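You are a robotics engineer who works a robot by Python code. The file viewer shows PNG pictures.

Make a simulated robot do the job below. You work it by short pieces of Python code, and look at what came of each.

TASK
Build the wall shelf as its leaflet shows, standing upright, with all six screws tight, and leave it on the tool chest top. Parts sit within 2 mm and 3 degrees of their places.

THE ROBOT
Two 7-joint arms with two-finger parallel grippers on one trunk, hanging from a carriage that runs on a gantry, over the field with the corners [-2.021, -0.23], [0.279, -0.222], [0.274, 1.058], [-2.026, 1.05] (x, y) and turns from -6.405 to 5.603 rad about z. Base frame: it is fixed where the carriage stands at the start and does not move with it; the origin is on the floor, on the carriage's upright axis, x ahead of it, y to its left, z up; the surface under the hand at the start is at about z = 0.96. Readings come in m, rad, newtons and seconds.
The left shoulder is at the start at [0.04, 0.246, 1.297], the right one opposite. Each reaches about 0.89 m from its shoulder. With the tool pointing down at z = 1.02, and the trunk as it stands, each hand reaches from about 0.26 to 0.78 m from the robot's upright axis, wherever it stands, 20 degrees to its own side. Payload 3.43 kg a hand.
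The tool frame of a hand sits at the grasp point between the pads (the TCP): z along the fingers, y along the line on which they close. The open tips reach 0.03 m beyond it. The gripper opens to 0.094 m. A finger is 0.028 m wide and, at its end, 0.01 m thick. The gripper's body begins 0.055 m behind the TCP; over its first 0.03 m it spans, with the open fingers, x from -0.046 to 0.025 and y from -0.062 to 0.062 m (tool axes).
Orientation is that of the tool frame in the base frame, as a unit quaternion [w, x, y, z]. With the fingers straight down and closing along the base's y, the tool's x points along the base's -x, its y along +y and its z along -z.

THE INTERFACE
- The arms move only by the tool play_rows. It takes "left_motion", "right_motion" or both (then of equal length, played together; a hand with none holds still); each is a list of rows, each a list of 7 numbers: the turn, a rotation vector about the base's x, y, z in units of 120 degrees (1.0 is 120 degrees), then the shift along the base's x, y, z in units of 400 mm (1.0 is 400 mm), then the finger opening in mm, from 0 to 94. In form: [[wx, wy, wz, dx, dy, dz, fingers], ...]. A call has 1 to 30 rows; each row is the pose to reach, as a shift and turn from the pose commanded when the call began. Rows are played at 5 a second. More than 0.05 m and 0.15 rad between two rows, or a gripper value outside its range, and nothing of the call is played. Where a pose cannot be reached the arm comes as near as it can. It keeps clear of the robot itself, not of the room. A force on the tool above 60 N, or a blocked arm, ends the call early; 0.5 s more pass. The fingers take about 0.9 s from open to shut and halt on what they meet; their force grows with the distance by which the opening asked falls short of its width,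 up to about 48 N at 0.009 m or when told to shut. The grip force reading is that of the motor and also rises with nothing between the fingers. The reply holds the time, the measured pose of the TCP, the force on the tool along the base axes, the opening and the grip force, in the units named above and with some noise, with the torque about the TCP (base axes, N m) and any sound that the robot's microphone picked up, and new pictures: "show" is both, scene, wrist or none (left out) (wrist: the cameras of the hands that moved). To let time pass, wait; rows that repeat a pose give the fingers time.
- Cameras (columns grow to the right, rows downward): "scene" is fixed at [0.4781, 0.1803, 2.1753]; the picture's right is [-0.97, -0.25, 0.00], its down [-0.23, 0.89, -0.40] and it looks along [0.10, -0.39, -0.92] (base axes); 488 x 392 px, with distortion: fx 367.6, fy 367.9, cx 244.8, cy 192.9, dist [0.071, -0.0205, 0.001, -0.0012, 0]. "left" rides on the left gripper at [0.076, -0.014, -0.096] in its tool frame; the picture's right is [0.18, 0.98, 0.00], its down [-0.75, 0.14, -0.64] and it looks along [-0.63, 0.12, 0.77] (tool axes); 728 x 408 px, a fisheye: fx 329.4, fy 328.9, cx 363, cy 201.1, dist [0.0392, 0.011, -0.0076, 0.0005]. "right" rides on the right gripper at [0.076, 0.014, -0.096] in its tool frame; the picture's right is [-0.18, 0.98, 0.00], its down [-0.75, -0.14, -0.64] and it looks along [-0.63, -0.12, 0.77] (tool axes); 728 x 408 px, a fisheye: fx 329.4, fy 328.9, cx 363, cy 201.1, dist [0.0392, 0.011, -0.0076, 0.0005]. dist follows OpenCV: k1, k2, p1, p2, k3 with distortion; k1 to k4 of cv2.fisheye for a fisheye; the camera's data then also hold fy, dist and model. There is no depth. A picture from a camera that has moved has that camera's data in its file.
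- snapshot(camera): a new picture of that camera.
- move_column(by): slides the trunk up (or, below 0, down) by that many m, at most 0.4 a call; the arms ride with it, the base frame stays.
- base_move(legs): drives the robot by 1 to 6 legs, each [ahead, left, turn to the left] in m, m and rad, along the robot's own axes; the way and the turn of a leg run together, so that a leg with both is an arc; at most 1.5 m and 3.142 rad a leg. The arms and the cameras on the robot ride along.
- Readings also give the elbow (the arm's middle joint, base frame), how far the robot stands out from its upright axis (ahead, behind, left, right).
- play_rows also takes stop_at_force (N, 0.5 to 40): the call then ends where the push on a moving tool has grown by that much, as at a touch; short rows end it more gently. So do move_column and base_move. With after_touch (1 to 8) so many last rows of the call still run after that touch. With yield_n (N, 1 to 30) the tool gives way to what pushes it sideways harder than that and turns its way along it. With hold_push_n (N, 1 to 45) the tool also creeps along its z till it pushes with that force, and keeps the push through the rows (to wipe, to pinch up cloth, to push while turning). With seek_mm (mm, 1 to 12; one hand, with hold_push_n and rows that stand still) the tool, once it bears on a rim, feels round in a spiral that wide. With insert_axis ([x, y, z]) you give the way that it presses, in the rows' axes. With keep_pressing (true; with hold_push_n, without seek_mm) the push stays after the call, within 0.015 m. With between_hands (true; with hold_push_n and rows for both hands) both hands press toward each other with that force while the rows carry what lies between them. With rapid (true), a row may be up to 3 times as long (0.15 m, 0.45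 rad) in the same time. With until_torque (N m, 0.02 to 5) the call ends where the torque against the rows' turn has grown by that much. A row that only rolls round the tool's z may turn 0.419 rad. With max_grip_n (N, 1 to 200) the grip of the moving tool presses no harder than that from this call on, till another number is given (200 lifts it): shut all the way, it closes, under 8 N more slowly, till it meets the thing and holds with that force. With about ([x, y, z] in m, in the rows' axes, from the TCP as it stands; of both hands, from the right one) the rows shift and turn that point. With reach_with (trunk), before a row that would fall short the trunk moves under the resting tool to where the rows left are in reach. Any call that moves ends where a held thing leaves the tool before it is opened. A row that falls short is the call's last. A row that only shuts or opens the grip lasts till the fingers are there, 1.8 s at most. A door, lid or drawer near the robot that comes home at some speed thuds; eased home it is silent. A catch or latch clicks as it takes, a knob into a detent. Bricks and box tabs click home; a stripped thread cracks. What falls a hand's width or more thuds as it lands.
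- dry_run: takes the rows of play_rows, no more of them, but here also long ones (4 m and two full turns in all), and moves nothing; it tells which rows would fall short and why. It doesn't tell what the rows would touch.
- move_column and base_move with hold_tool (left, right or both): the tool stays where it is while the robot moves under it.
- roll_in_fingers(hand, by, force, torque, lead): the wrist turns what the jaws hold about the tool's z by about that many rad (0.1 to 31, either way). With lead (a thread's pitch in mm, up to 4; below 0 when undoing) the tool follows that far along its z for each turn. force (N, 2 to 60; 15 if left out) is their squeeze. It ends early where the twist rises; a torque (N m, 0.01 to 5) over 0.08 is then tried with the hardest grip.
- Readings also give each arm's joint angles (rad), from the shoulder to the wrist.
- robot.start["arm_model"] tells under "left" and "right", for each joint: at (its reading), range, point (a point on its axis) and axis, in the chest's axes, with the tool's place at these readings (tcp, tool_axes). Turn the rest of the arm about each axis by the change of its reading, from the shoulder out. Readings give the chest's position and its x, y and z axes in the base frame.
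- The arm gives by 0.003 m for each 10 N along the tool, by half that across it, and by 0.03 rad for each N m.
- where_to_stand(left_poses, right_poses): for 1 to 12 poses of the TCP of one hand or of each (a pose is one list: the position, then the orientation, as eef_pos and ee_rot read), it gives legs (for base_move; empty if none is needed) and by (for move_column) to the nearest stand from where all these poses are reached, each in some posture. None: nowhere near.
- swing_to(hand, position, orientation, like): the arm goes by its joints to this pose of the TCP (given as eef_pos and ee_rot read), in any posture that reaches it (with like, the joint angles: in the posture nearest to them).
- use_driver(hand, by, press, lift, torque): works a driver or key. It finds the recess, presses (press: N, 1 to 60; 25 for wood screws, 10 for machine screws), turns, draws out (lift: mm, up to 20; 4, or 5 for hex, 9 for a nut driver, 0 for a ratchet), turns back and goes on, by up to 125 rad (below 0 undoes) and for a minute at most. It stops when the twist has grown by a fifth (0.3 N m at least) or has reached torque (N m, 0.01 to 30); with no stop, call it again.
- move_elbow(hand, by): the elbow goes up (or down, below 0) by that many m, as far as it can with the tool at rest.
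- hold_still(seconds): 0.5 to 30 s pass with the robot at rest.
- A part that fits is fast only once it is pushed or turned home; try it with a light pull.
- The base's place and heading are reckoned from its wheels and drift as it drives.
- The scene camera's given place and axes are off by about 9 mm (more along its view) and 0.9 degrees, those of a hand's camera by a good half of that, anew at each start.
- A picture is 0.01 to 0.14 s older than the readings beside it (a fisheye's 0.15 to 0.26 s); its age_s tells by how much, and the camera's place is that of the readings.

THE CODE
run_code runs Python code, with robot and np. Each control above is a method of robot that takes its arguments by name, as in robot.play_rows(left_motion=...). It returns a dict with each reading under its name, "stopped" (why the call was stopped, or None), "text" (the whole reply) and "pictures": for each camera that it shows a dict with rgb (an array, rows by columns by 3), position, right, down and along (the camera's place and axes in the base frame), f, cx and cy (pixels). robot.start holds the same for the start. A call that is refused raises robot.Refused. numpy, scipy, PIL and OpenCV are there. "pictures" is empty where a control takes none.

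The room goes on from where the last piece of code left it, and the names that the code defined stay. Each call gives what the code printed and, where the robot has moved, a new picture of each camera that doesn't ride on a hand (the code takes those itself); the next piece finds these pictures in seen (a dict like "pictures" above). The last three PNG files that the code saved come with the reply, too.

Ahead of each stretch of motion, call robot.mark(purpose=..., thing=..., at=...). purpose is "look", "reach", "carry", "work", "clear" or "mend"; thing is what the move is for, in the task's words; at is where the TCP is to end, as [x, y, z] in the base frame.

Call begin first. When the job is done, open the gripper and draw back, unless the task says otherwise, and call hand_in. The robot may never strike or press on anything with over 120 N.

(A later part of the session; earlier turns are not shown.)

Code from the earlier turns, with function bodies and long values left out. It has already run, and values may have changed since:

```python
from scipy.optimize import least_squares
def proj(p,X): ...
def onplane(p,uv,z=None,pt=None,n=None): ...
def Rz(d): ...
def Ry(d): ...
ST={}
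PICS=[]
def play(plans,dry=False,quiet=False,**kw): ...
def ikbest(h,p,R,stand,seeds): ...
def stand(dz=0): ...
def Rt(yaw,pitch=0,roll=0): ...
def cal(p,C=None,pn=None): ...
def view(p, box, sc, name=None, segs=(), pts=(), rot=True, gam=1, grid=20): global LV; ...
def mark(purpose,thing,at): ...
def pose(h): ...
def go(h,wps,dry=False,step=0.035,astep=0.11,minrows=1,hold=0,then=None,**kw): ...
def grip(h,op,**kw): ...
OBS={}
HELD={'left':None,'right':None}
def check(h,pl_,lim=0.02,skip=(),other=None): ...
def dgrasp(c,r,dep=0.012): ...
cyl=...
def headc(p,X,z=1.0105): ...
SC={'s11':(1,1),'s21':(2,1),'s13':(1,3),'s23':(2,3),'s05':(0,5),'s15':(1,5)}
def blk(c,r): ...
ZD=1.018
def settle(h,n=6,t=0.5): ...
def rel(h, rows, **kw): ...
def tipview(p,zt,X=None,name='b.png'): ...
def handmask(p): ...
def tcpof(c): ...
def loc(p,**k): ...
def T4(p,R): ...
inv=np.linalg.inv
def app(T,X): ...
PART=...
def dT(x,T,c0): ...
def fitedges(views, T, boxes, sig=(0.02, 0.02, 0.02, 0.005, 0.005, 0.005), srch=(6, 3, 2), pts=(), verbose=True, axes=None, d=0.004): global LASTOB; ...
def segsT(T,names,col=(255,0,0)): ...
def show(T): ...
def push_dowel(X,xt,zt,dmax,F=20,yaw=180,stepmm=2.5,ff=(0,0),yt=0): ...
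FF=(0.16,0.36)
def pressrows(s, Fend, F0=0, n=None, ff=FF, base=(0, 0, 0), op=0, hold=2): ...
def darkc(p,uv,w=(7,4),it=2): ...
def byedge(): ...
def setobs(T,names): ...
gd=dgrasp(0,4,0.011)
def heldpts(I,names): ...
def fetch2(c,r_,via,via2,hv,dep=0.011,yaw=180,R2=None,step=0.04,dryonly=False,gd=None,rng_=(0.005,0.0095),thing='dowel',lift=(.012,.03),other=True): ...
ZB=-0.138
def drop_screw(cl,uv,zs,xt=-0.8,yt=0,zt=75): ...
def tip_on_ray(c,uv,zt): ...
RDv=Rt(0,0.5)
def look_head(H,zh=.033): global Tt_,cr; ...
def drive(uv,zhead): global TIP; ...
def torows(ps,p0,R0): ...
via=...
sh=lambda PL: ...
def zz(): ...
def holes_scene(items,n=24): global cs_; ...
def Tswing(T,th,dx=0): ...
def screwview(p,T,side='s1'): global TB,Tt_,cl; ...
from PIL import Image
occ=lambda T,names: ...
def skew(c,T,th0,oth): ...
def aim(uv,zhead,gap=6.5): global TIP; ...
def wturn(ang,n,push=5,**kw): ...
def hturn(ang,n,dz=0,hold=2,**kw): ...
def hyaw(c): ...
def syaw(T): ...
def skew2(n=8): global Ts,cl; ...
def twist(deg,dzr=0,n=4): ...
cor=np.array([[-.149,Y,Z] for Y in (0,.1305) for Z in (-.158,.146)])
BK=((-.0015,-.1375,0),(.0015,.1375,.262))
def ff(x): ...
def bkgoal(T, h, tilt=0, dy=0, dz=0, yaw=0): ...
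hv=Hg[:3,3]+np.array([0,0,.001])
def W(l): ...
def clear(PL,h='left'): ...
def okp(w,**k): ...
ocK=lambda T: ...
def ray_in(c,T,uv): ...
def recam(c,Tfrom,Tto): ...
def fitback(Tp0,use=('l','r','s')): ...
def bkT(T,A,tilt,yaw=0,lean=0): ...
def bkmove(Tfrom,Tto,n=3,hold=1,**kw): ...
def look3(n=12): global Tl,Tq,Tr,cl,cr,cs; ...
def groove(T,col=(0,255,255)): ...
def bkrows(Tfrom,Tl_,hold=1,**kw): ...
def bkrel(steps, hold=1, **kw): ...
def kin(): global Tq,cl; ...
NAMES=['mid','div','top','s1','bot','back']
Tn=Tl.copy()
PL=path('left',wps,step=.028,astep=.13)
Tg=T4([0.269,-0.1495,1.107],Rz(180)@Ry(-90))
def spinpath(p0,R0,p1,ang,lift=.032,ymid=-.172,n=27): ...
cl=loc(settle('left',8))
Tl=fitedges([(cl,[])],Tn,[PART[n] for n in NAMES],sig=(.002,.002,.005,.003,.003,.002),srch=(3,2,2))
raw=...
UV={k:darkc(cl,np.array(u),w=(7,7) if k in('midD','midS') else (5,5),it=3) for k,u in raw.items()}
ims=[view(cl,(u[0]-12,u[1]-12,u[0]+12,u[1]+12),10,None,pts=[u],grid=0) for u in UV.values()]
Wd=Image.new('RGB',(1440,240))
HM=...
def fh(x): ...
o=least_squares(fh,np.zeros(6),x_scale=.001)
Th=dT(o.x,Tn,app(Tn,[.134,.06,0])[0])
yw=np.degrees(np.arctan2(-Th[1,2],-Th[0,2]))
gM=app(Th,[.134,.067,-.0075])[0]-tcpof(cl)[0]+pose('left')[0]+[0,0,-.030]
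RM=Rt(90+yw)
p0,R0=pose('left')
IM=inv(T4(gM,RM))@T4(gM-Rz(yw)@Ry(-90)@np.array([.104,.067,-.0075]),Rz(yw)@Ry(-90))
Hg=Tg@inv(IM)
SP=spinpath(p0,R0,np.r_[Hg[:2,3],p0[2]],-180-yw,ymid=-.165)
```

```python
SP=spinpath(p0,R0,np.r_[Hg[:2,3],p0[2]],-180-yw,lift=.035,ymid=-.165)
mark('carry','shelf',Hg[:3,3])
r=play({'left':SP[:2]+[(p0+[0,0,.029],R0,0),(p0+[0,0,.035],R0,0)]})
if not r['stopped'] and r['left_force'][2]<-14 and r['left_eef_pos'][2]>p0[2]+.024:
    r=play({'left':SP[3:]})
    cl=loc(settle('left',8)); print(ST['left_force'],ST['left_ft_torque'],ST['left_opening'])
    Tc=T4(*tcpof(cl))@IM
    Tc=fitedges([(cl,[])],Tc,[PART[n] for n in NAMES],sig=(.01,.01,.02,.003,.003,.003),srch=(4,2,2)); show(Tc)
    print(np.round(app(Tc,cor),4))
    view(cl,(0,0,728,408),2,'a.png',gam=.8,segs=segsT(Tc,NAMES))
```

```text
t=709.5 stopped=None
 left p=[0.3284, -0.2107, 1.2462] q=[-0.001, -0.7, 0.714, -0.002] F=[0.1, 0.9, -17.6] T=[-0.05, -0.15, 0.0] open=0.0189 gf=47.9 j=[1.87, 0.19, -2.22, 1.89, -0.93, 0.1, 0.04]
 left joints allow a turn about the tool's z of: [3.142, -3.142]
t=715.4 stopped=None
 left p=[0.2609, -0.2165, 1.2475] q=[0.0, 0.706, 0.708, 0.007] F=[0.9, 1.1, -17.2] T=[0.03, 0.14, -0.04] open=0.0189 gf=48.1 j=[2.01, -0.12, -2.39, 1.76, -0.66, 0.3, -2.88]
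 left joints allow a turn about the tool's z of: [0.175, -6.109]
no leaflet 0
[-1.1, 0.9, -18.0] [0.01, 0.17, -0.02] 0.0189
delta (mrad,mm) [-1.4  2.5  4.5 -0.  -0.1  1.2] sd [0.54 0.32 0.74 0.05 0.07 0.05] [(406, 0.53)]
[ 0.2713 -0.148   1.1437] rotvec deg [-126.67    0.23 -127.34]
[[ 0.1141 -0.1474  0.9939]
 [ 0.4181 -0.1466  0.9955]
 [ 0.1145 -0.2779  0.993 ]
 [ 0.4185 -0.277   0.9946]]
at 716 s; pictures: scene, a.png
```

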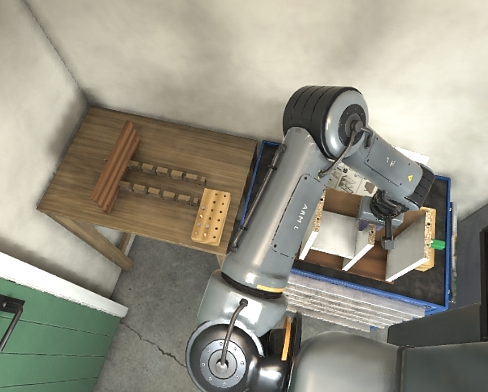

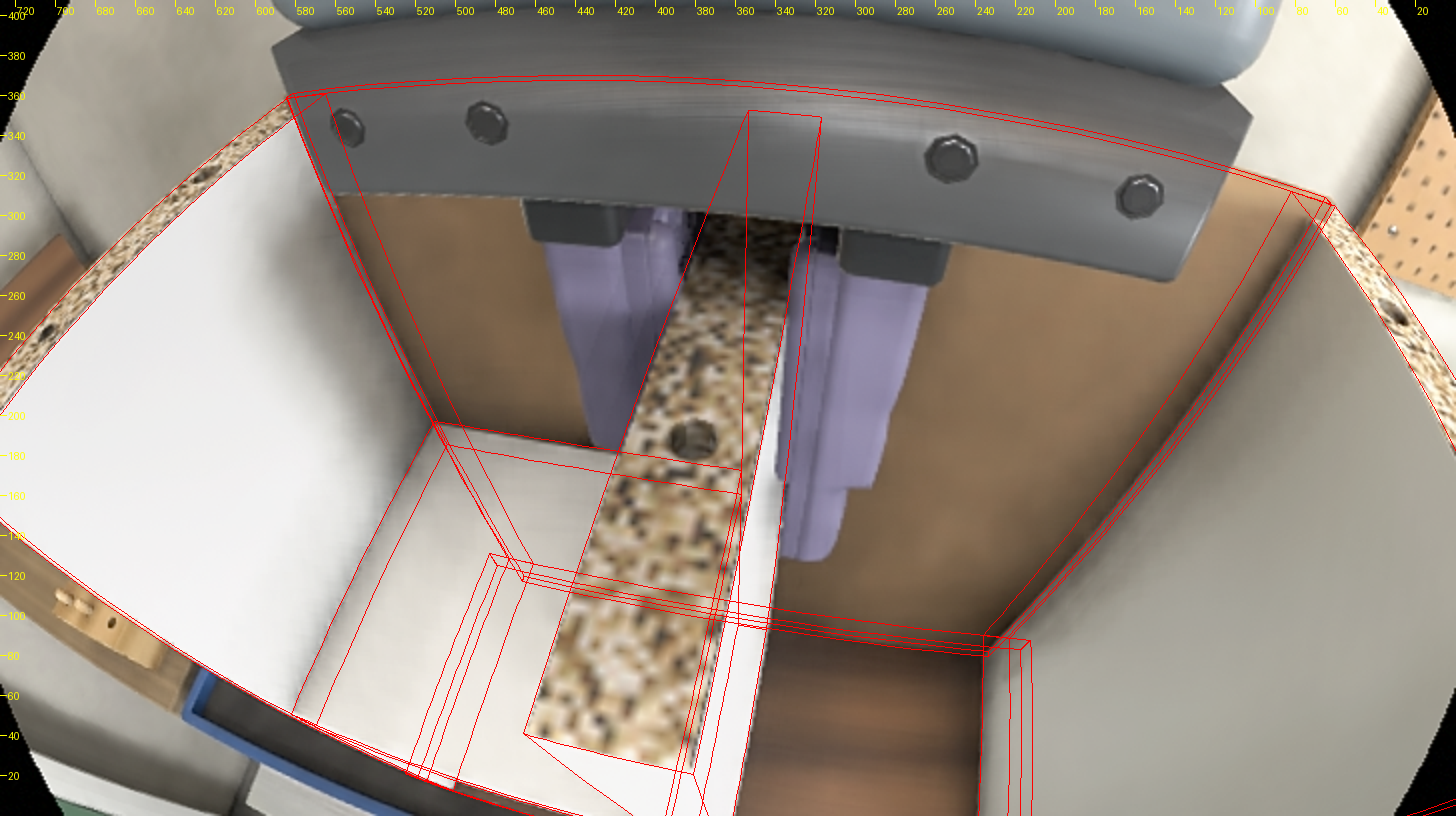

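```python
def marg(h,p,R,seed,dz=0):
    b=ikbest(h,np.array(p),R,stand(dz),[np.array(seed,float)]); return None if b is None else (round(float(b[0]),2),np.round(b[1],2).tolist())
sl=[1.9,0,-1.9,1.6,-1.2,.3,1.6]; sr=[2.3,.26,-1.97,1.8,-1.2,.6,1.5]
for x in (.133,.263,.397):
    print(x,'L dowel',marg('left',[x,-.238,1.27],Rt(180),sl),'L screw',marg('left',[x,-.183,1.33],Rt(180),sl))
    print(x,'R',marg('right',[x+.003,-.183,1.46],RDv,sr),marg('right',[x+.003,-.183,1.41],RDv,sr))
```

```text
0.133 L dowel (0.12, [1.69, -0.28, -1.95, 1.24, -1.21, 0.24, 1.53]) L screw (0.15, [1.9, -0.25, -1.92, 1.53, -1.15, 0.34, 1.78])
0.133 R (0.32, [2.36, 0.54, -2.06, 2.19, -1.14, 0.51, 1.6]) (0.31, [2.26, 0.53, -2.11, 2.21, -1.08, 0.38, 1.62])
0.263 L dowel (0.42, [1.82, 0.06, -2.09, 1.68, -1.05, 0.2, 1.6]) L screw (0.41, [1.98, 0.1, -2.01, 1.92, -1.06, 0.25, 1.79])
0.263 R (0.46, [2.33, 0.17, -1.99, 1.98, -1.01, 0.58, 1.82]) (0.42, [2.19, 0.17, -1.98, 1.99, -1.04, 0.44, 1.82])
0.397 L dowel (0.36, [1.82, 0.45, -2.09, 1.9, -1.11, 0.08, 1.4]) L screw (0.36, [2.04, 0.47, -2.13, 2.16, -1.07, 0.17, 1.6])
0.397 R (0.22, [2.25, -0.18, -1.89, 1.59, -1.08, 0.65, 1.84]) (0.2, [2.16, -0.2, -1.94, 1.61, -1.04, 0.55, 1.87])
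at 716 s; pictures: none, as the robot has not moved
```

```python
r=rel('left',[(2,-.5,-5,0),(4.5,-1,-14,0),(6,-1.5,-23,0),(6,-1.5,-30,0),(6,-1.5,-34,0),(6,-1.5,-37,0),(6,-1.5,-39,0),(6,-1.5,-40.5,0),(6,-1.5,-40.5,0),(6,-1.5,-40.5,0)])
```

```text
t=718.0 stopped=None
 left p=[0.2668, -0.2174, 1.2111] q=[-0.002, 0.708, 0.706, 0.002] F=[2.4, 2.9, -4.1] T=[-0.1, 0.27, -0.05] open=0.0189 gf=48.1 j=[1.93, -0.14, -2.44, 1.72, -0.63, 0.24, -2.91]
 left_mean force: [1.91, 2.71, -4.26]
 right_mean force: [0.03, -0.34, -3.2]
 left joints allow a turn about the tool's z of: [0.175, -6.283]
at 718 s; pictures: scene
```

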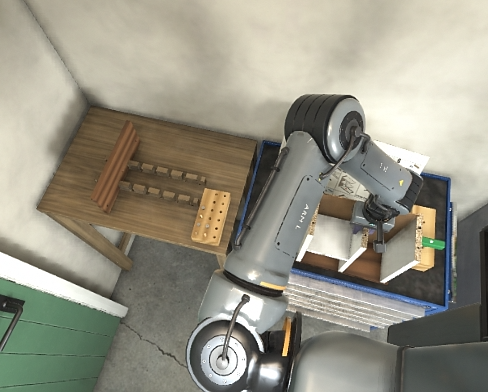

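```python
Tn=T4([0.2775,-0.1495,1.1065],Rz(180.15)@Ry(-90)); HELD['left']=None; setobs(Tn,NAMES)
mark('clear','shelf',pose('left')[0]+[0,0,.09])
grip('left',36)
p0,R0=pose('left')
def hole(k,T=None,X0=.134): return app(Tn if T is None else T,[X0,*HM[k]])[0]
print({k:np.round(hole(k),4) for k in HM}); print([np.round(blk(c,r_),4) for c,r_ in ((1,0),(2,0),(2,2),(1,1),(2,1),(2,3))], ZD)
gd=dgrasp(2,2,.010)+[0,.001,0]
via=[(p0+[0,0,.045],R0,36),(p0+[.008,-.003,.085],R0,34),(np.array([.44,-.25,1.31]),Rt(-20),26),(np.array([.62,-.25,1.22]),Rt(45),20),(gd+[-.005,0,.07],Rt(90),20)]
hv=hole('botD')+[0,0,.050+.012+.002]
via2=[(gd+[-.02,-.005,.09],Rt(90)),(np.array([.56,-.27,1.28]),Rt(90)),(np.array([.40,-.27,1.33]),Rt(90)),(hv+[.05,-.005,.015],Rt(90))]
fetch2(2,2,via,via2,hv,yaw=90,gd=gd,dryonly=True)
```

```text
t=720.2 stopped=None
 left p=[0.2671, -0.2171, 1.2116] q=[-0.002, 0.708, 0.707, 0.003] F=[-0.1, -0.1, -0.7] T=[-0.01, -0.01, -0.03] open=0.0361 gf=0.0 j=[1.93, -0.13, -2.44, 1.73, -0.63, 0.24, -2.91]
 left_mean force: [0.08, 0.7, -1.99]
 right_mean force: [-0.06, 0.05, -3.09]
 left joints allow a turn about the tool's z of: [0.175, -6.283]
{'topD': array([ 0.4037, -0.2397,  1.2405]), 'topS': array([ 0.4036, -0.1842,  1.2405]), 'midD': array([ 0.2702, -0.24  ,  1.2405]), 'midS': array([ 0.2701, -0.1845,  1.2405]), 'botD': array([ 0.1397, -0.2404,  1.2405]), 'botS': array([ 0.1396, -0.1849,  1.2405])}
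Traceback (most recent call last):
  File "code272", line 6, in <module>
    print({k:np.round(hole(k),4) for k in HM}); print([np.round(blk(c,r_),4) for c,r_ in ((1,0),(2,0),(2,2),(1,1),(2,1),(2,3))], ZD)
                                                                ~~~^^^^^^
  File "code41", line 7, in blk
    def blk(c,r): return np.array([BK[0],BK[1],0])+Rz(BK[2])@np.array([(c-1)*.03,-(r-1)*.03,0])
                         ~~~~~~~~^^^^^^^^^^^^^^^^^
ValueError: setting an array element with a sequence. The requested array has an inhomogeneous shape after 1 dimensions. The detected shape was (3,) + inhomogeneous part.
at 720 s; pictures: scene
```

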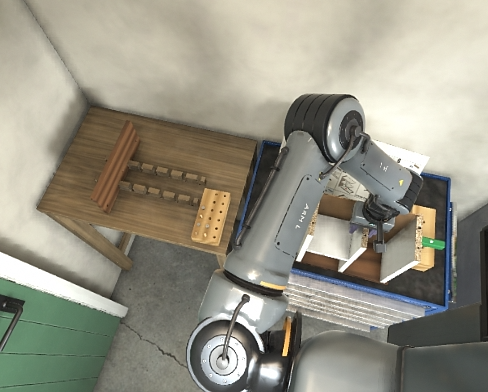

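```python
mine=set('V W C K0 A_ G D S I d o x a b st rs occ ff hole aim clear good kin twist raw UV HM CK IM cor oc off DZ RB RM SP RP PR NAMES Th Tq BK Tk pts ims im s u e k w w0 end res m v2 v3 it idx t0 c_ dR tgt nrm Rk Hn Hg Tg Tc Tp Ts Tb Tr Tl Tw Hh ph sl sr yw q0 hv Rv gB gD gM zb fs rows use uv hh t dv Wd c0 c cand Rc p1 Rw pm Rm Iq IK_'.split())
import types,dis
def gl(code):
    s=set(i.argval for i in dis.get_instructions(code) if i.opname=='LOAD_GLOBAL')
    for c_ in code.co_consts:
        if isinstance(c_,types.CodeType): s|=gl(c_)
    return s
for k_,v_ in list(globals().items()):
    if isinstance(v_,types.FunctionType) and v_.__code__.co_filename.startswith('code'):
        n_=int(v_.__code__.co_filename[4:]); h_=gl(v_.__code__)&mine
        if h_ and n_<215: print(k_,n_,h_)
print(OBS['block'][:2],ZD)
```

```text
vert 6 {'s'}
blk 41 {'BK'}
sh 174 {'DZ'}
(array([ 0.717 , -0.2265,  0.959 ]), array([[ 0.9988, -0.0488,  0.    ],
       [ 0.0488,  0.9988,  0.    ],
       [ 0.    ,  0.    ,  1.    ]])) 1.018
at 720 s; pictures: none, as the robot has not moved
```

```python
BKP=BK; BK=np.array([0.7148,-0.1815,2.8,1.011]); print(SC, globals().get('gs'))
for i in (96,100,151):
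    c_=cal(PICS[i]); names=[]
    for n_ in SC:
        u_=proj(c_,blk(*SC[n_])+[0,0,1.011])[0]
        if 15<u_[0]<713 and 15<u_[1]<393 and handmask(c_)[int(u_[1]),int(u_[0])]>0: names.append(n_)
    print(i,names)
    for n_ in names:
        X_,dia=headc(c_,blk(*SC[n_])); print('   ',n_,SC[n_],np.round((X_-blk(*SC[n_]))[:2]*1000,1),round(dia*1000,1))
view(cal(PICS[151]),(130,20,620,300),3,'a.png',pts=[blk(c,r_)+[0,0,1.003] for c in range(3) for r_ in range(6)])
```

```text
{'s11': (1, 1), 's21': (2, 1), 's13': (1, 3), 's23': (2, 3), 's05': (0, 5), 's15': (1, 5)} [ 0.7169 -0.2394  1.0367]
96 ['s11', 's13', 's05', 's15']
    s11 (1, 1) [-0.2  3.4] 9.9
    s13 (1, 3) [-0.5  3. ] 9.9
    s05 (0, 5) [-1.3  3.2] 9.7
    s15 (1, 5) [-0.8  2.7] 9.8
100 ['s11', 's21', 's13', 's23', 's05', 's15']
    s11 (1, 1) [-1.7  1.9] 9.8
    s21 (2, 1) [-0.9  1.8] 10.1
    s13 (1, 3) [-1.9  1.3] 9.9
    s23 (2, 3) [-1.5  1.1] 9.9
    s05 (0, 5) [-3.   2.9] 16.5
    s15 (1, 5) [-2.2  0.5] 9.9
151 ['s11', 's21', 's13', 's23', 's05', 's15']
    s11 (1, 1) [-0.6  3.3] 10.0
    s21 (2, 1) [-0.   3.1] 10.1
    s13 (1, 3) [-1.   2.5] 9.7
    s23 (2, 3) [-0.4  2.3] 9.9
    s05 (0, 5) [-4.3  0.5] 16.0
    s15 (1, 5) [10.4  0.5] 16.2
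at 720 s; pictures: a.png
```

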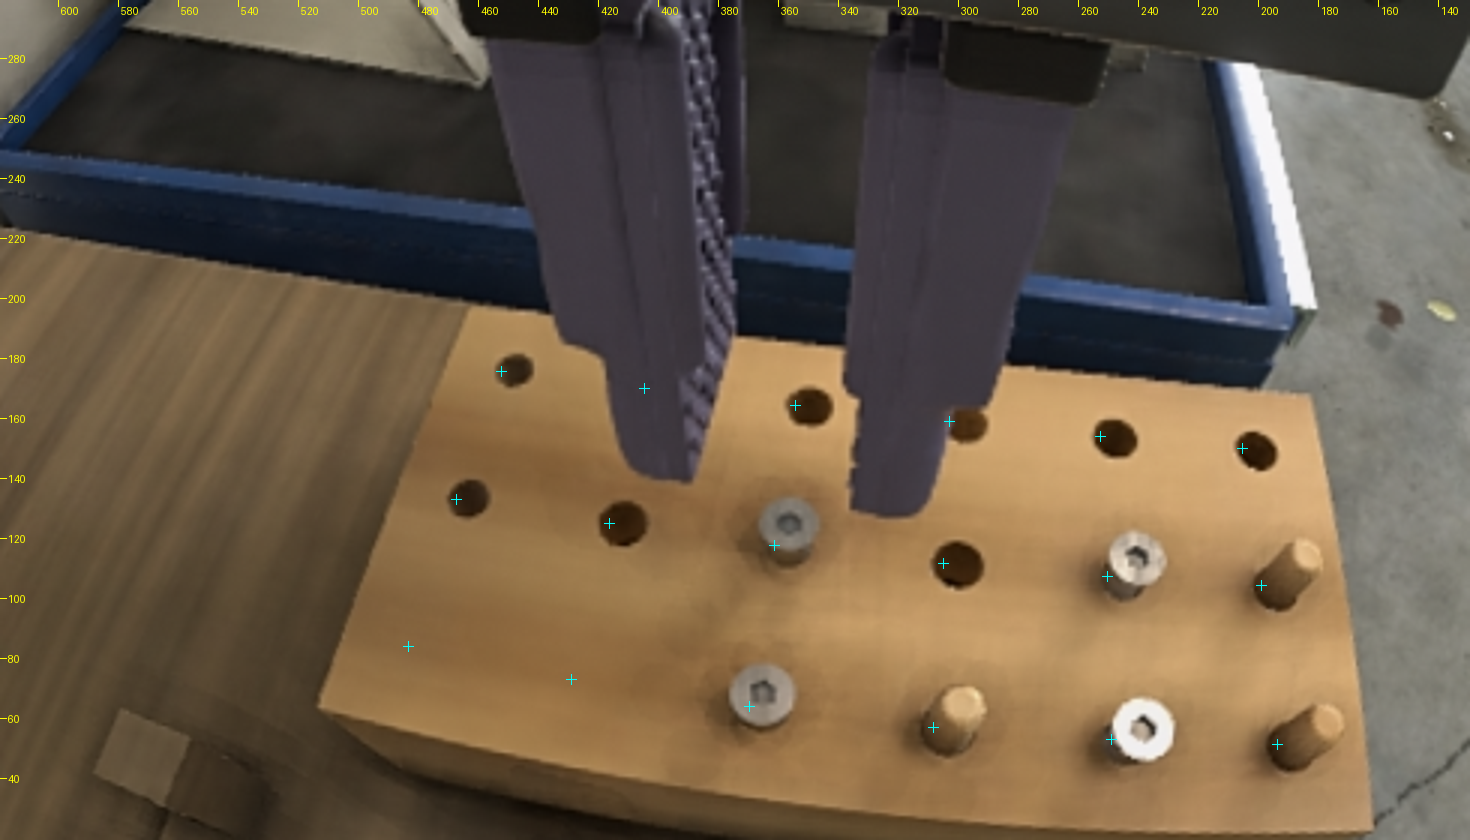

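```python
BK=np.array([0.7143,-0.1788,2.5,1.011]); print(blk(1,3))
gd=dgrasp(2,2,.010)
via=[(p0+[0,0,.045],R0,36),(p0+[.008,-.003,.085],R0,34),(np.array([.44,-.25,1.31]),Rt(-20),26),(np.array([.62,-.25,1.22]),Rt(45),20),(gd+[-.005,0,.07],Rt(90),20)]
hv=hole('botD')+[0,0,.050+.012+.002]
via2=[(gd+[-.02,-.005,.09],Rt(90)),(np.array([.56,-.27,1.28]),Rt(90)),(np.array([.40,-.27,1.33]),Rt(90)),(hv+[.05,-.005,.015],Rt(90))]
fetch2(2,2,via,via2,hv,yaw=90,gd=gd,dryonly=True)
```

```text
[ 0.7169 -0.2387  0.    ]
rows 55 close: {('tip', 'mid'): (0.0086, 0), ('fing', 'mid'): (0.0086, 0)}
dry(55 rows): every row is in reach
at 720 s; pictures: scene
```

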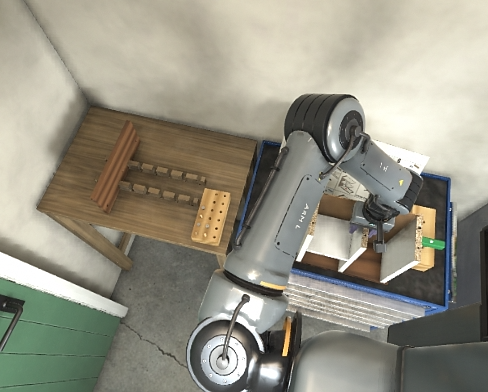

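```python
p=fetch2(2,2,via,via2,hv,yaw=90,gd=gd)
cl=cal(p); print(ST['left_opening'],pose('left')[0])
view(cl,(0,0,728,408),2,'a.png',gam=.8,segs=segsT(Tn,['bot','back','mid']))
tipview(p,.050,hole('botD'))
```

```text
rows 55 close: {('tip', 'mid'): (0.0086, 0), ('fing', 'mid'): (0.0086, 0)}
dry(55 rows): every row is in reach
t=728.2 stopped=None
 left p=[0.746, -0.2098, 1.0359] q=[0.001, 0.707, -0.707, -0.001] F=[-0.9, 1.5, 6.5] T=[-0.03, -0.09, 0.05] open=0.0062 gf=48.2 j=[1.26, 1.0, -2.15, 1.35, -0.71, 0.0, -1.18]
 left_mean force: [-0.08, 1.32, 6.78]
 right_mean force: [-0.05, 0.17, -3.16]
 left joints allow a turn about the tool's z of: [1.92, -4.538]
grasp err [ 1.9927 -2.6911 -2.8093]
t=733.1 stopped=None
 left p=[0.1377, -0.2389, 1.302] q=[-0.001, -0.707, 0.708, 0.002] F=[-0.1, -0.1, -0.4] T=[-0.01, 0.01, 0.0] open=0.0062 gf=48.3 j=[1.79, -0.26, -1.94, 1.3, -1.2, 0.31, 0.0]
 left joints allow a turn about the tool's z of: [3.316, -3.142]
0.0062 [ 0.1381 -0.2398  1.304 ]
at 734 s; pictures: scene, a.png, b.png
```

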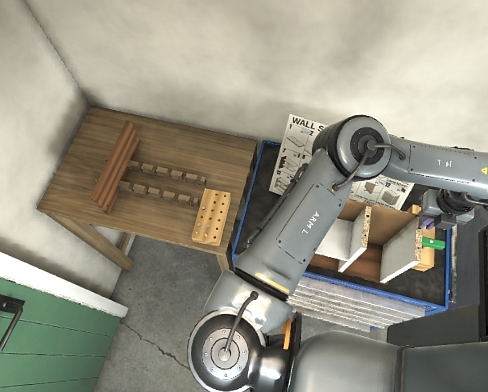

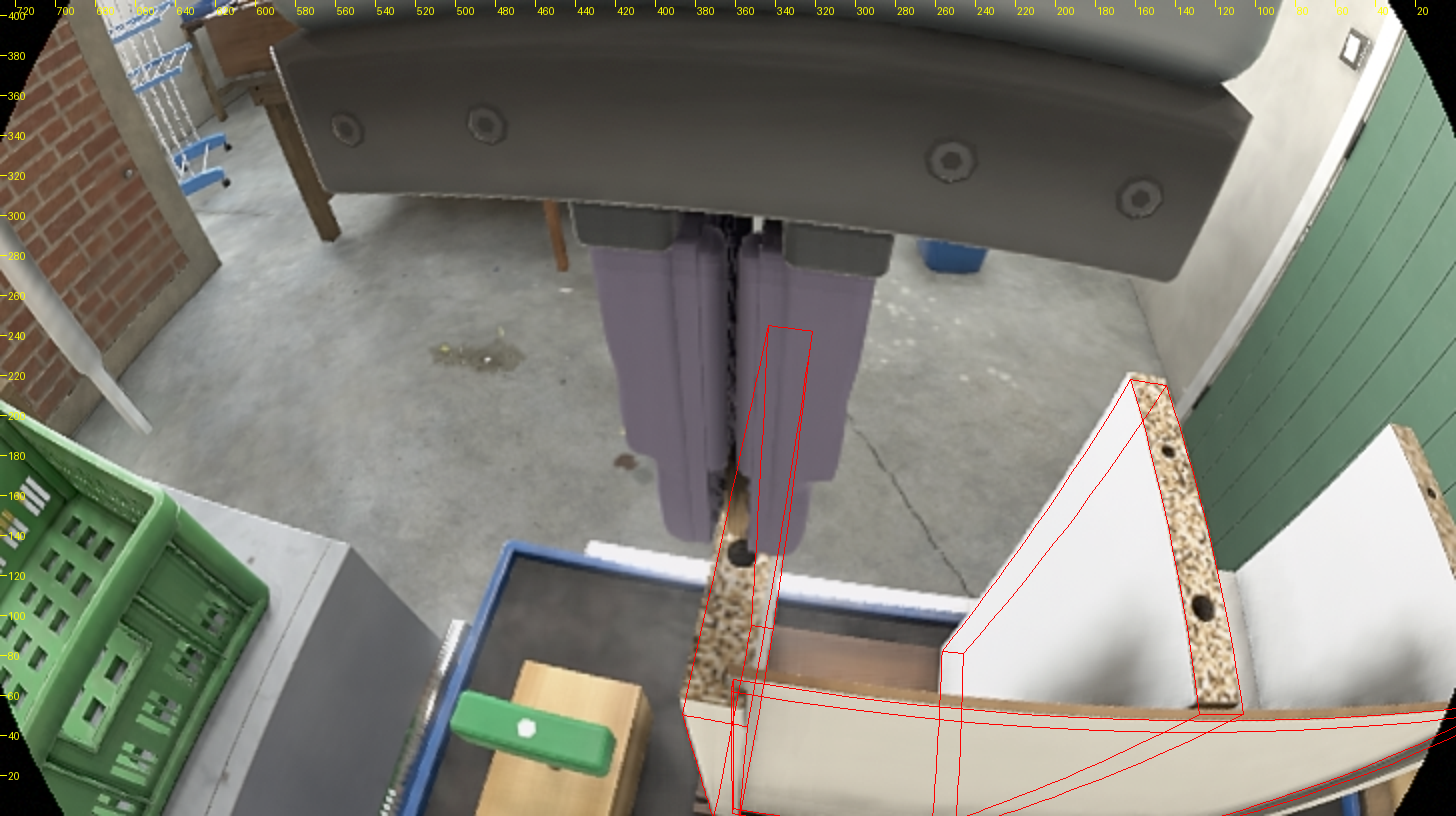

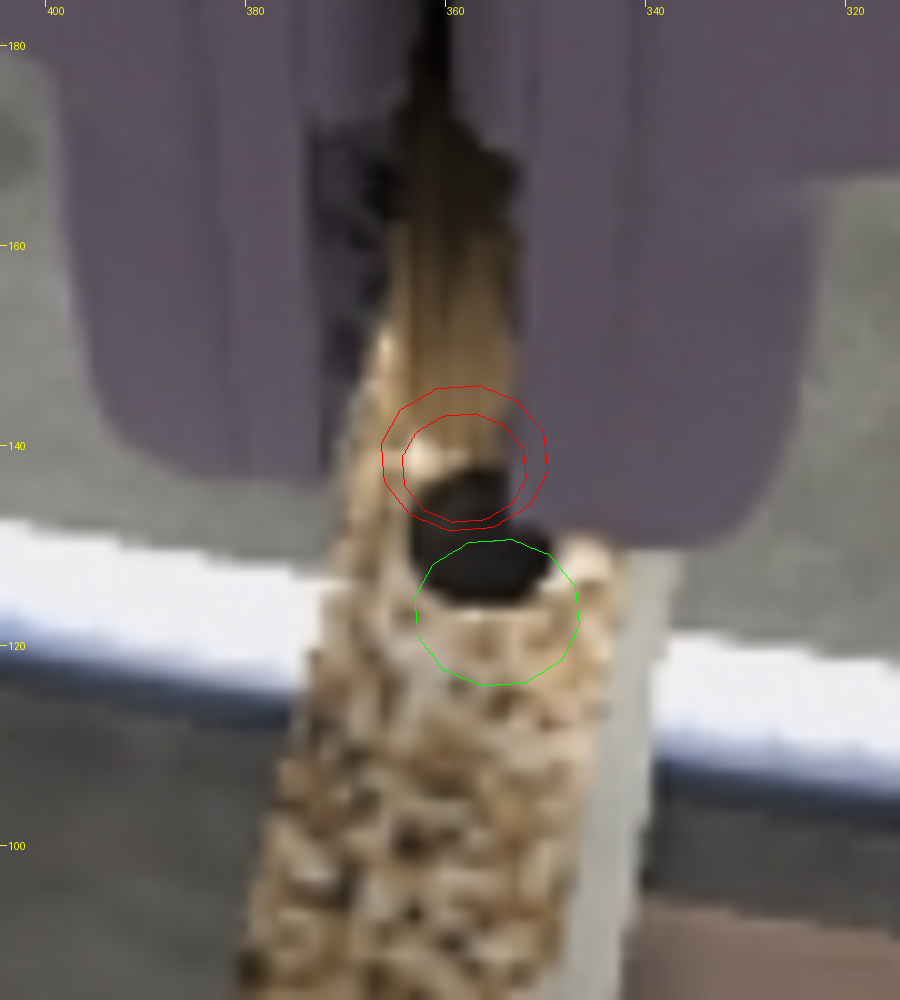

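```python
def fitshelf(cl,holes,T0,names=None,X0=.134,sig=(.005,.005,.01,.004,.004,.003),w=(5,5)):
    pts_=[]
    for k_,u_ in holes.items():
        u_=darkc(cl,proj(cl,hole(k_,T0,X0))[0],w=w,it=4) if u_ is None else np.array(u_,float); pts_.append((cl,[X0,*HM[k_]],u_))
    def f_(x_):
        T_=dT(x_,T0,hole('midD',T0,X0)); return np.concatenate([proj(cl,app(T_,X_))[0]-u_ for _,X_,u_ in pts_]+[x_/np.array(sig)*.5])
    T1=dT(least_squares(f_,np.zeros(6),x_scale=.001).x,T0,hole('midD',T0,X0))
    return fitedges([(cl,[])],T1,[PART[n] for n in (names or NAMES)],sig=sig,srch=(2,2),pts=pts_)
Tl=fitshelf(cl,{'botD':(356.4,131.0),'midD':darkc(cl,np.array([727-1203/2,407-608/2]),w=(7,7),it=3),'midS':darkc(cl,np.array([727-1168/2,407-452/2]),w=(5,5),it=3)},Tn); show(Tl); byedge()
X=onplane(cl,np.array([[356.4,131.]]),z=hole('botD',Tl)[2])[0]; print(X,hole('botD',Tl),tcpof(cl)[0])
view(cl,(0,0,728,408),2,'a.png',gam=.8,segs=segsT(Tl,['bot','back','mid','top']))
def tipv(xt,zt,X,name='b.png',yt=0):
    tp,tR=tcpof(cl); T_=tp+tR@np.array([xt,yt,zt])
    view(cl,(335,105,385,175),14,name,segs=cyl(T_,T_[2],T_[2],rad=.003)[:12]+cyl(T_,T_[2]+.001,T_[2]+.001)[:12]+cyl(X,X[2],X[2],rad=.004,col=(0,255,0))[:12],grid=5)
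tipv(-.0027,.0475,X)
```

```text
delta (mrad,mm) [-2.8 -1.7 -0.8  0.4 -0.8  0.3] sd [0.43 0.43 0.42 0.05 0.07 0.08] [(472, 0.27)]
pts [[-0.3, -0.5], [-0.8, -0.6], [-0.4, -0.3]]
[ 0.277  -0.1472  1.1075] rotvec deg [127.01  -0.05 127.22]
   left {0: (66, 0.09), 2: (1, 0.37), 3: (1, -0.17), 4: (8, -0.68), 5: (28, -0.21), 7: (28, -0.07), 10: (3, -0.33), 11: (3, 0.38), 19: (19, 0.33), 22: (3, -0.35), 24: (32, -0.71), 26: (6, 0.51), 27: (3, 0.39), 29: (13, 1.08), 31: (8, 1.12), 34: (3, -0.01), 41: (5, 0.33), 46: (30, -0.24), 49: (19, 0.38), 50: (38, -0.27), 51: (33, 0.27), 53: (9, 0.33), 54: (8, -0.26), 55: (8, 0.43), 59: (3, 0.04), 62: (1, 0.12), 70: (47, -0.22), 71: (46, 0.08)}
[ 0.1382 -0.2367  1.2415] [ 0.1384 -0.2369  1.2415] [ 0.1381 -0.2398  1.304 ]
at 734 s; pictures: a.png, b.png
```

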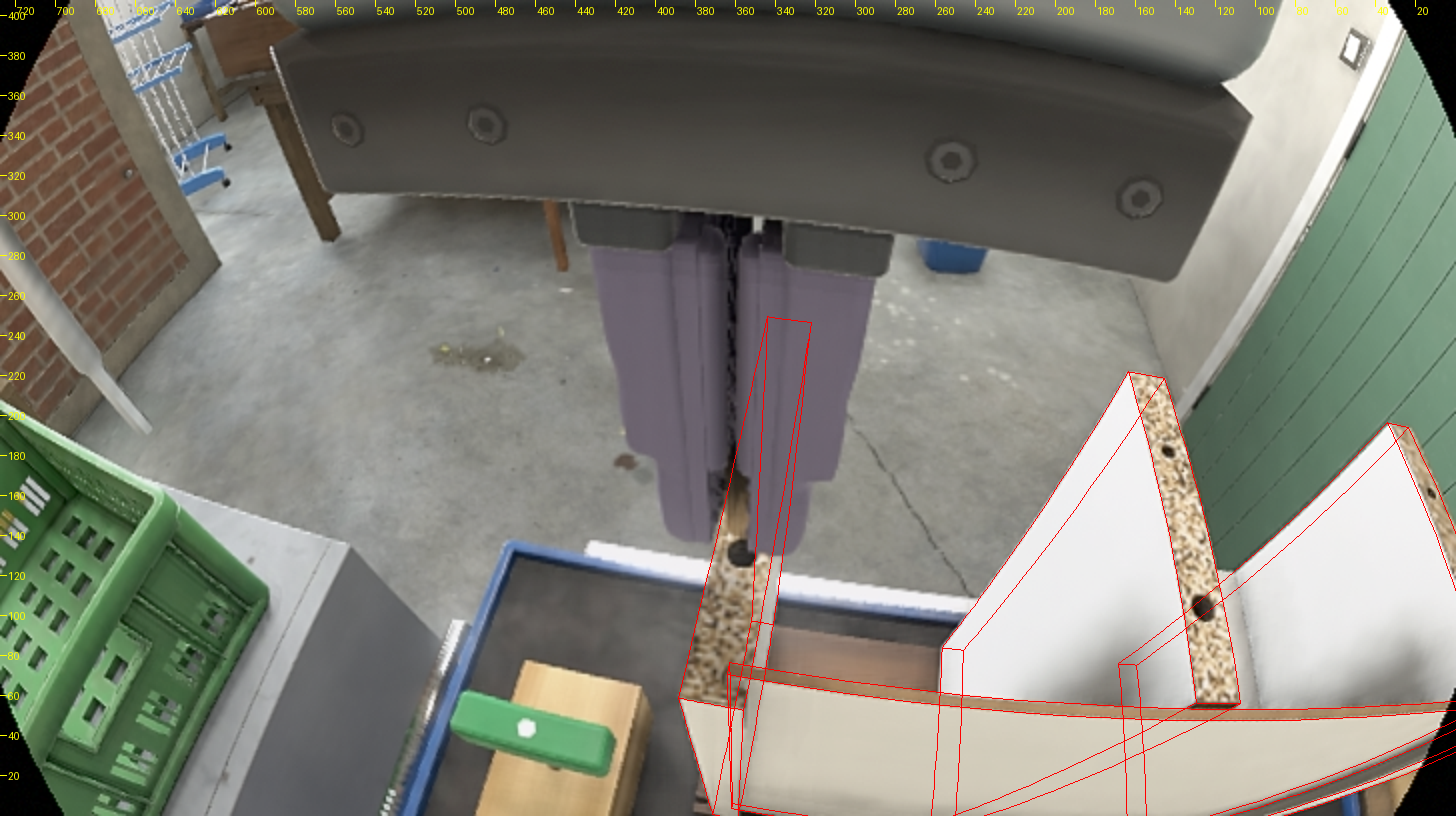

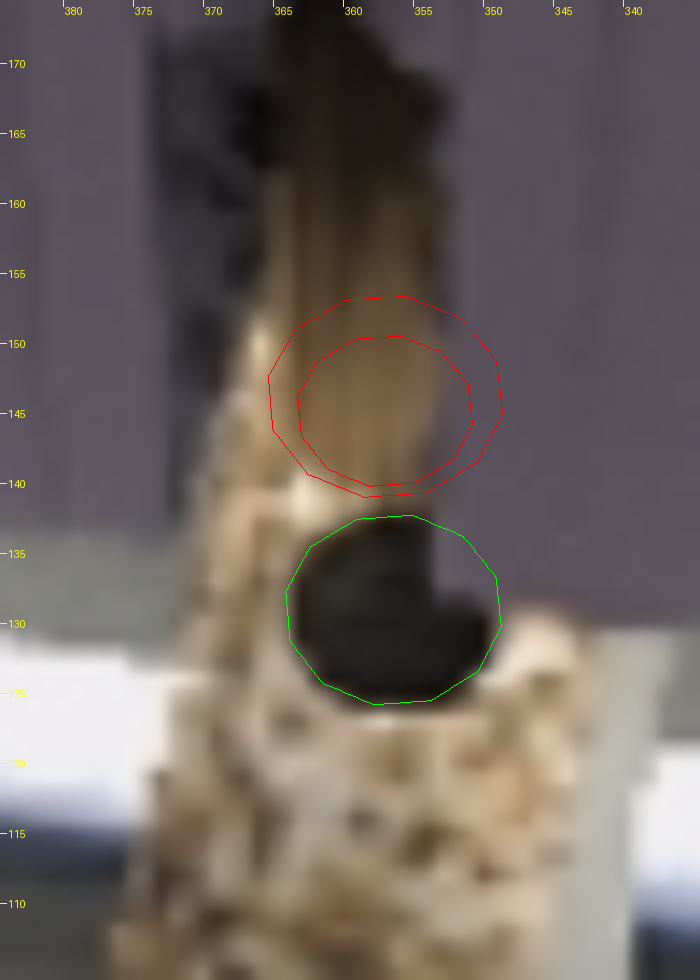

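```python
print(FF)
Xb=X+[0,-.0002,0]
r=push_dowel(Xb,-.0027,.0475,9,F=20,yaw=90,ff=(.08,.1))
```

```text
(0.16, 0.36)
t=736.5 stopped=stopped in row 11 (left hand): the force on the tool changed by as much as was asked; the commanded pose now lies on the row's line, as far along as the tool got
 left p=[0.1376, -0.238, 1.2766] q=[0.001, 0.707, -0.707, 0.001] F=[-0.4, -0.8, -2.0] T=[-0.14, -0.02, 0.02] open=0.0062 gf=47.3 j=[1.75, -0.28, -1.99, 1.28, -1.16, 0.29, 0.01]
 left joints allow a turn about the tool's z of: [3.316, -3.142]
 stopped in row 11 (left hand): the force on the tool changed by as much as was asked; the commanded pose now lies on the row's line, as far along as the tool got
offset from nominal touch (mm): cam [  0.5559   0.1317 -11.9645] read [ -0.6345   1.5526 -12.4031]
at 737 s; pictures: scene
```

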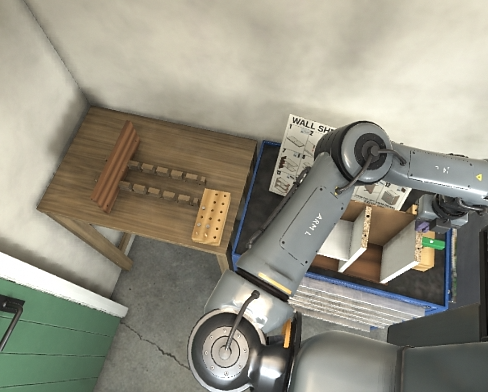

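```python
r=rel('left',[(0,0,0,18),(0,0,0,18),(0,0,10,18),(0,0,20,18),(0,0,23,18)])
cl=cal(settle('left',8))
def dowelh(k,T0,hs=(.01,.015,.02),holes=None,name='b.png'):
    global Tl
    Tl=fitedges([(cl,[])],T0,[PART[n] for n in NAMES],sig=(.003,.003,.005,.002,.002,.002),srch=(3,2,2)); X_=hole(k,Tl); print(X_,pose('left')[0])
    u_=proj(cl,X_+[0,0,.01])[0]; S_=[]
    for h_,col in zip((0,)+tuple(hs),((0,255,0),(255,0,0),(255,255,0),(0,255,255))): S_+=cyl(X_,X_[2]+h_,X_[2]+h_,rad=.004,col=col)[:12]
    view(cl,(u_[0]-25,u_[1]-28,u_[0]+25,u_[1]+32),14,name,segs=S_,grid=5,gam=.7); return X_
Xb=dowelh('botD',Tl)
```

```text
t=738.4 stopped=None
 left p=[0.1386, -0.2388, 1.302] q=[0.001, 0.707, -0.707, 0.001] F=[-0.6, 0.8, -0.1] T=[-0.01, -0.03, 0.04] open=0.0181 gf=0.0 j=[1.79, -0.26, -1.96, 1.31, -1.2, 0.32, 0.01]
 left joints allow a turn about the tool's z of: [3.316, -3.142]
delta (mrad,mm) [-0.8 -3.2 -8.2  1.   0.9 -1. ] sd [0.42 0.43 0.42 0.05 0.07 0.08] [(493, 0.29)]
[ 0.1388 -0.2348  1.2401] [ 0.1391 -0.2387  1.3018]
at 739 s; pictures: scene, b.png
```

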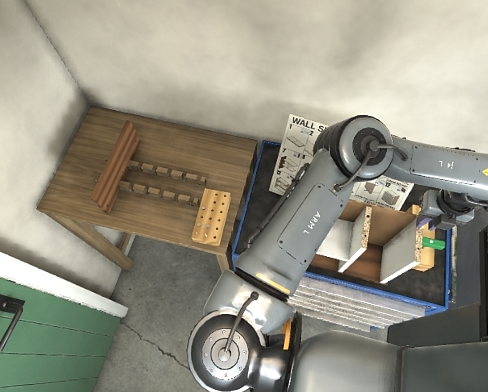

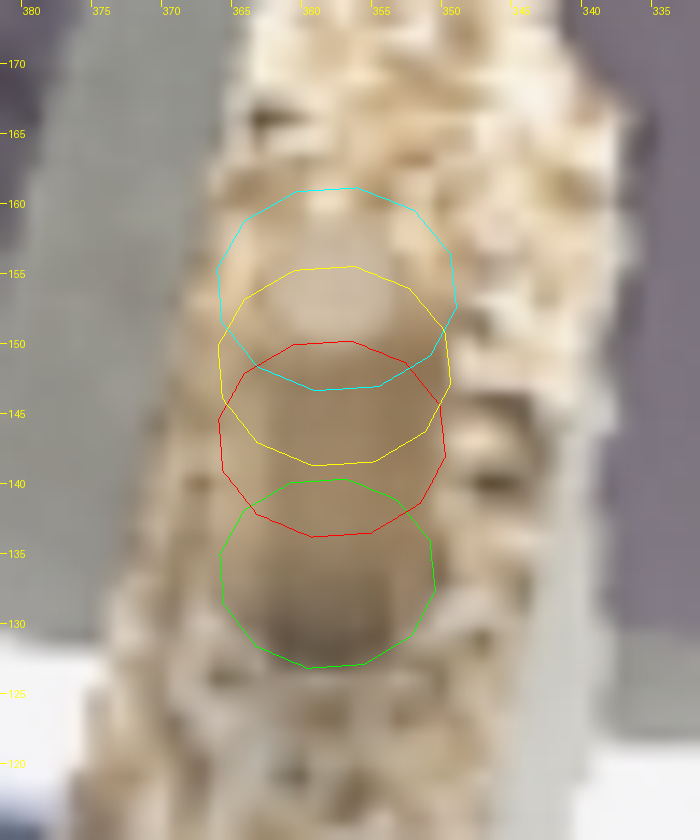

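```python
def press_in(X,out,Fend=50,ff=(.11,.13),dxy=(0,0),prot=.0103):
    dz=(X[2]+out+.033-pose('left')[0][2])*1000; a,b=dxy
    r=rel('left',[(a*.5,b*.5,min(0,dz+5),0),(a,b,dz+2,0)]+pressrows((out-prot)*1000+1.5,Fend,22,base=(a,b,dz),ff=ff))
    print('dowel stands out (mm):',((r['left_eef_pos'][2]+pose('left')[0][2])/2-0.033-X[2])*1000); return r
mark('work','dowel',Xb+[0,0,.043])
grip('left',0)
r=press_in(Xb,.0205,dxy=(0,2.5))
```

```text
t=739.6 stopped=None
 left p=[0.1382, -0.2388, 1.3017] q=[0.0, 0.707, -0.707, 0.001] F=[0.8, 0.3, 0.3] T=[-0.01, -0.02, -0.01] open=0.0 gf=36.8 j=[1.79, -0.27, -1.96, 1.3, -1.2, 0.32, 0.01]
 left_mean force: [0.18, 0.16, 0.12]
 right_mean force: [-0.08, 0.11, -3.16]
 left joints allow a turn about the tool's z of: [3.316, -3.142]
t=742.1 stopped=None
 left p=[0.1361, -0.2368, 1.2808] q=[0.005, 0.707, -0.707, 0.001] F=[1.2, 3.0, 50.0] T=[0.11, -0.1, -0.02] open=0.0 gf=35.9 j=[1.75, -0.27, -1.97, 1.31, -1.17, 0.28, 0.02]
 left_mean force: [1.76, 3.93, 50.08]
 right_mean force: [-0.32, -0.4, -3.02]
 left joints allow a turn about the tool's z of: [3.316, -3.142]
dowel stands out (mm): 7.940030882541471
at 742 s; pictures: scene
```

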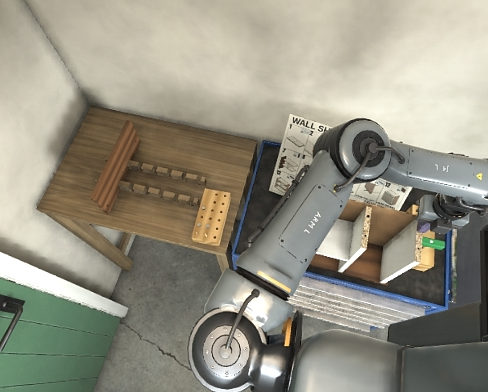

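```python
mark('clear','dowel',pose('left')[0]+[0,0,.02])
e=50/2.45; r=rel('left',[(-.055*e,-.065*e,e*.5,0),(-.11*e,-.13*e,e+1,0),(-.11*e,-.13*e,e+10,20),(-.11*e,-.13*e,e+17,20)])
cl=cal(settle('left',8)); Xb=dowelh('botD',Tl,hs=(.008,.010,.012))
```

```text
t=742.7 stopped=stopped in row 1 (left hand): the force on the tool passed its limit at 74 N (the readings are from after the stop); the commanded pose is now the measured one
 left p=[0.1375, -0.2346, 1.2821] q=[0.005, 0.707, -0.707, 0.001] F=[-0.6, -0.2, 4.3] T=[0.0, -0.01, -0.01] open=0.0 gf=0.2 j=[1.76, -0.26, -1.97, 1.31, -1.18, 0.28, 0.02]
 left joints allow a turn about the tool's z of: [3.316, -3.142]
 stops so far: 1, the hardest at 74 N
 stopped in row 1 (left hand): the force on the tool passed its limit at 74 N (the readings are from after the stop); the commanded pose is now the measured one
delta (mrad,mm) [-0.6  4.4 -1.3 -1.8 -0.4 -0.7] sd [0.39 0.48 0.43 0.05 0.06 0.08] [(407, 0.26)]
[ 0.1375 -0.2349  1.2399] [ 0.1372 -0.2351  1.2818]
at 743 s; hardest force stop 74 N; pictures: scene, b.png
```

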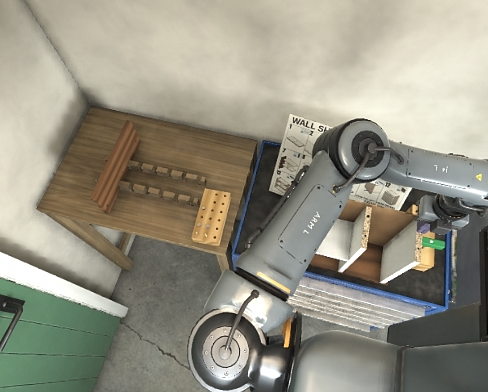

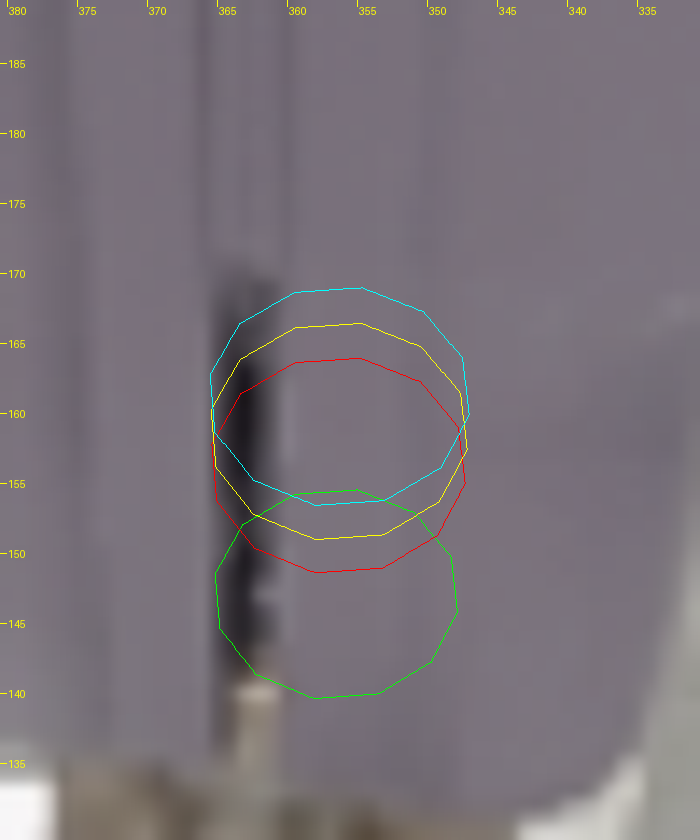

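```python
r=rel('left',[(0,0,4,0),(0,-1,11,20),(0,-3,19,20),(0,-3,19,20)])
cl=cal(settle('left',8)); Xb=dowelh('botD',Tl,hs=(.008,.010,.012)); show(Tl)
view(cl,(0,0,728,408),2,'a.png',gam=.8,segs=segsT(Tl,['bot','back','mid','top']))
```

```text
t=744.2 stopped=None
 left p=[0.1371, -0.2372, 1.3011] q=[0.006, 0.708, -0.706, 0.001] F=[-0.6, -0.6, -0.1] T=[-0.04, 0.01, -0.02] open=0.02 gf=0.1 j=[1.78, -0.26, -1.95, 1.32, -1.2, 0.3, 0.01]
 left joints allow a turn about the tool's z of: [3.316, -3.142]
 stops so far: 1, the hardest at 74 N
delta (mrad,mm) [ 1.5 -2.8  0.6  1.1  0.7  1.5] sd [0.4  0.41 0.42 0.05 0.07 0.08] [(492, 0.26)]
[ 0.1383 -0.2346  1.241 ] [ 0.1389 -0.2378  1.3006]
[ 0.2778 -0.1461  1.1072] rotvec deg [126.65  -0.62 127.08]
at 745 s; pictures: scene, b.png, a.png
```

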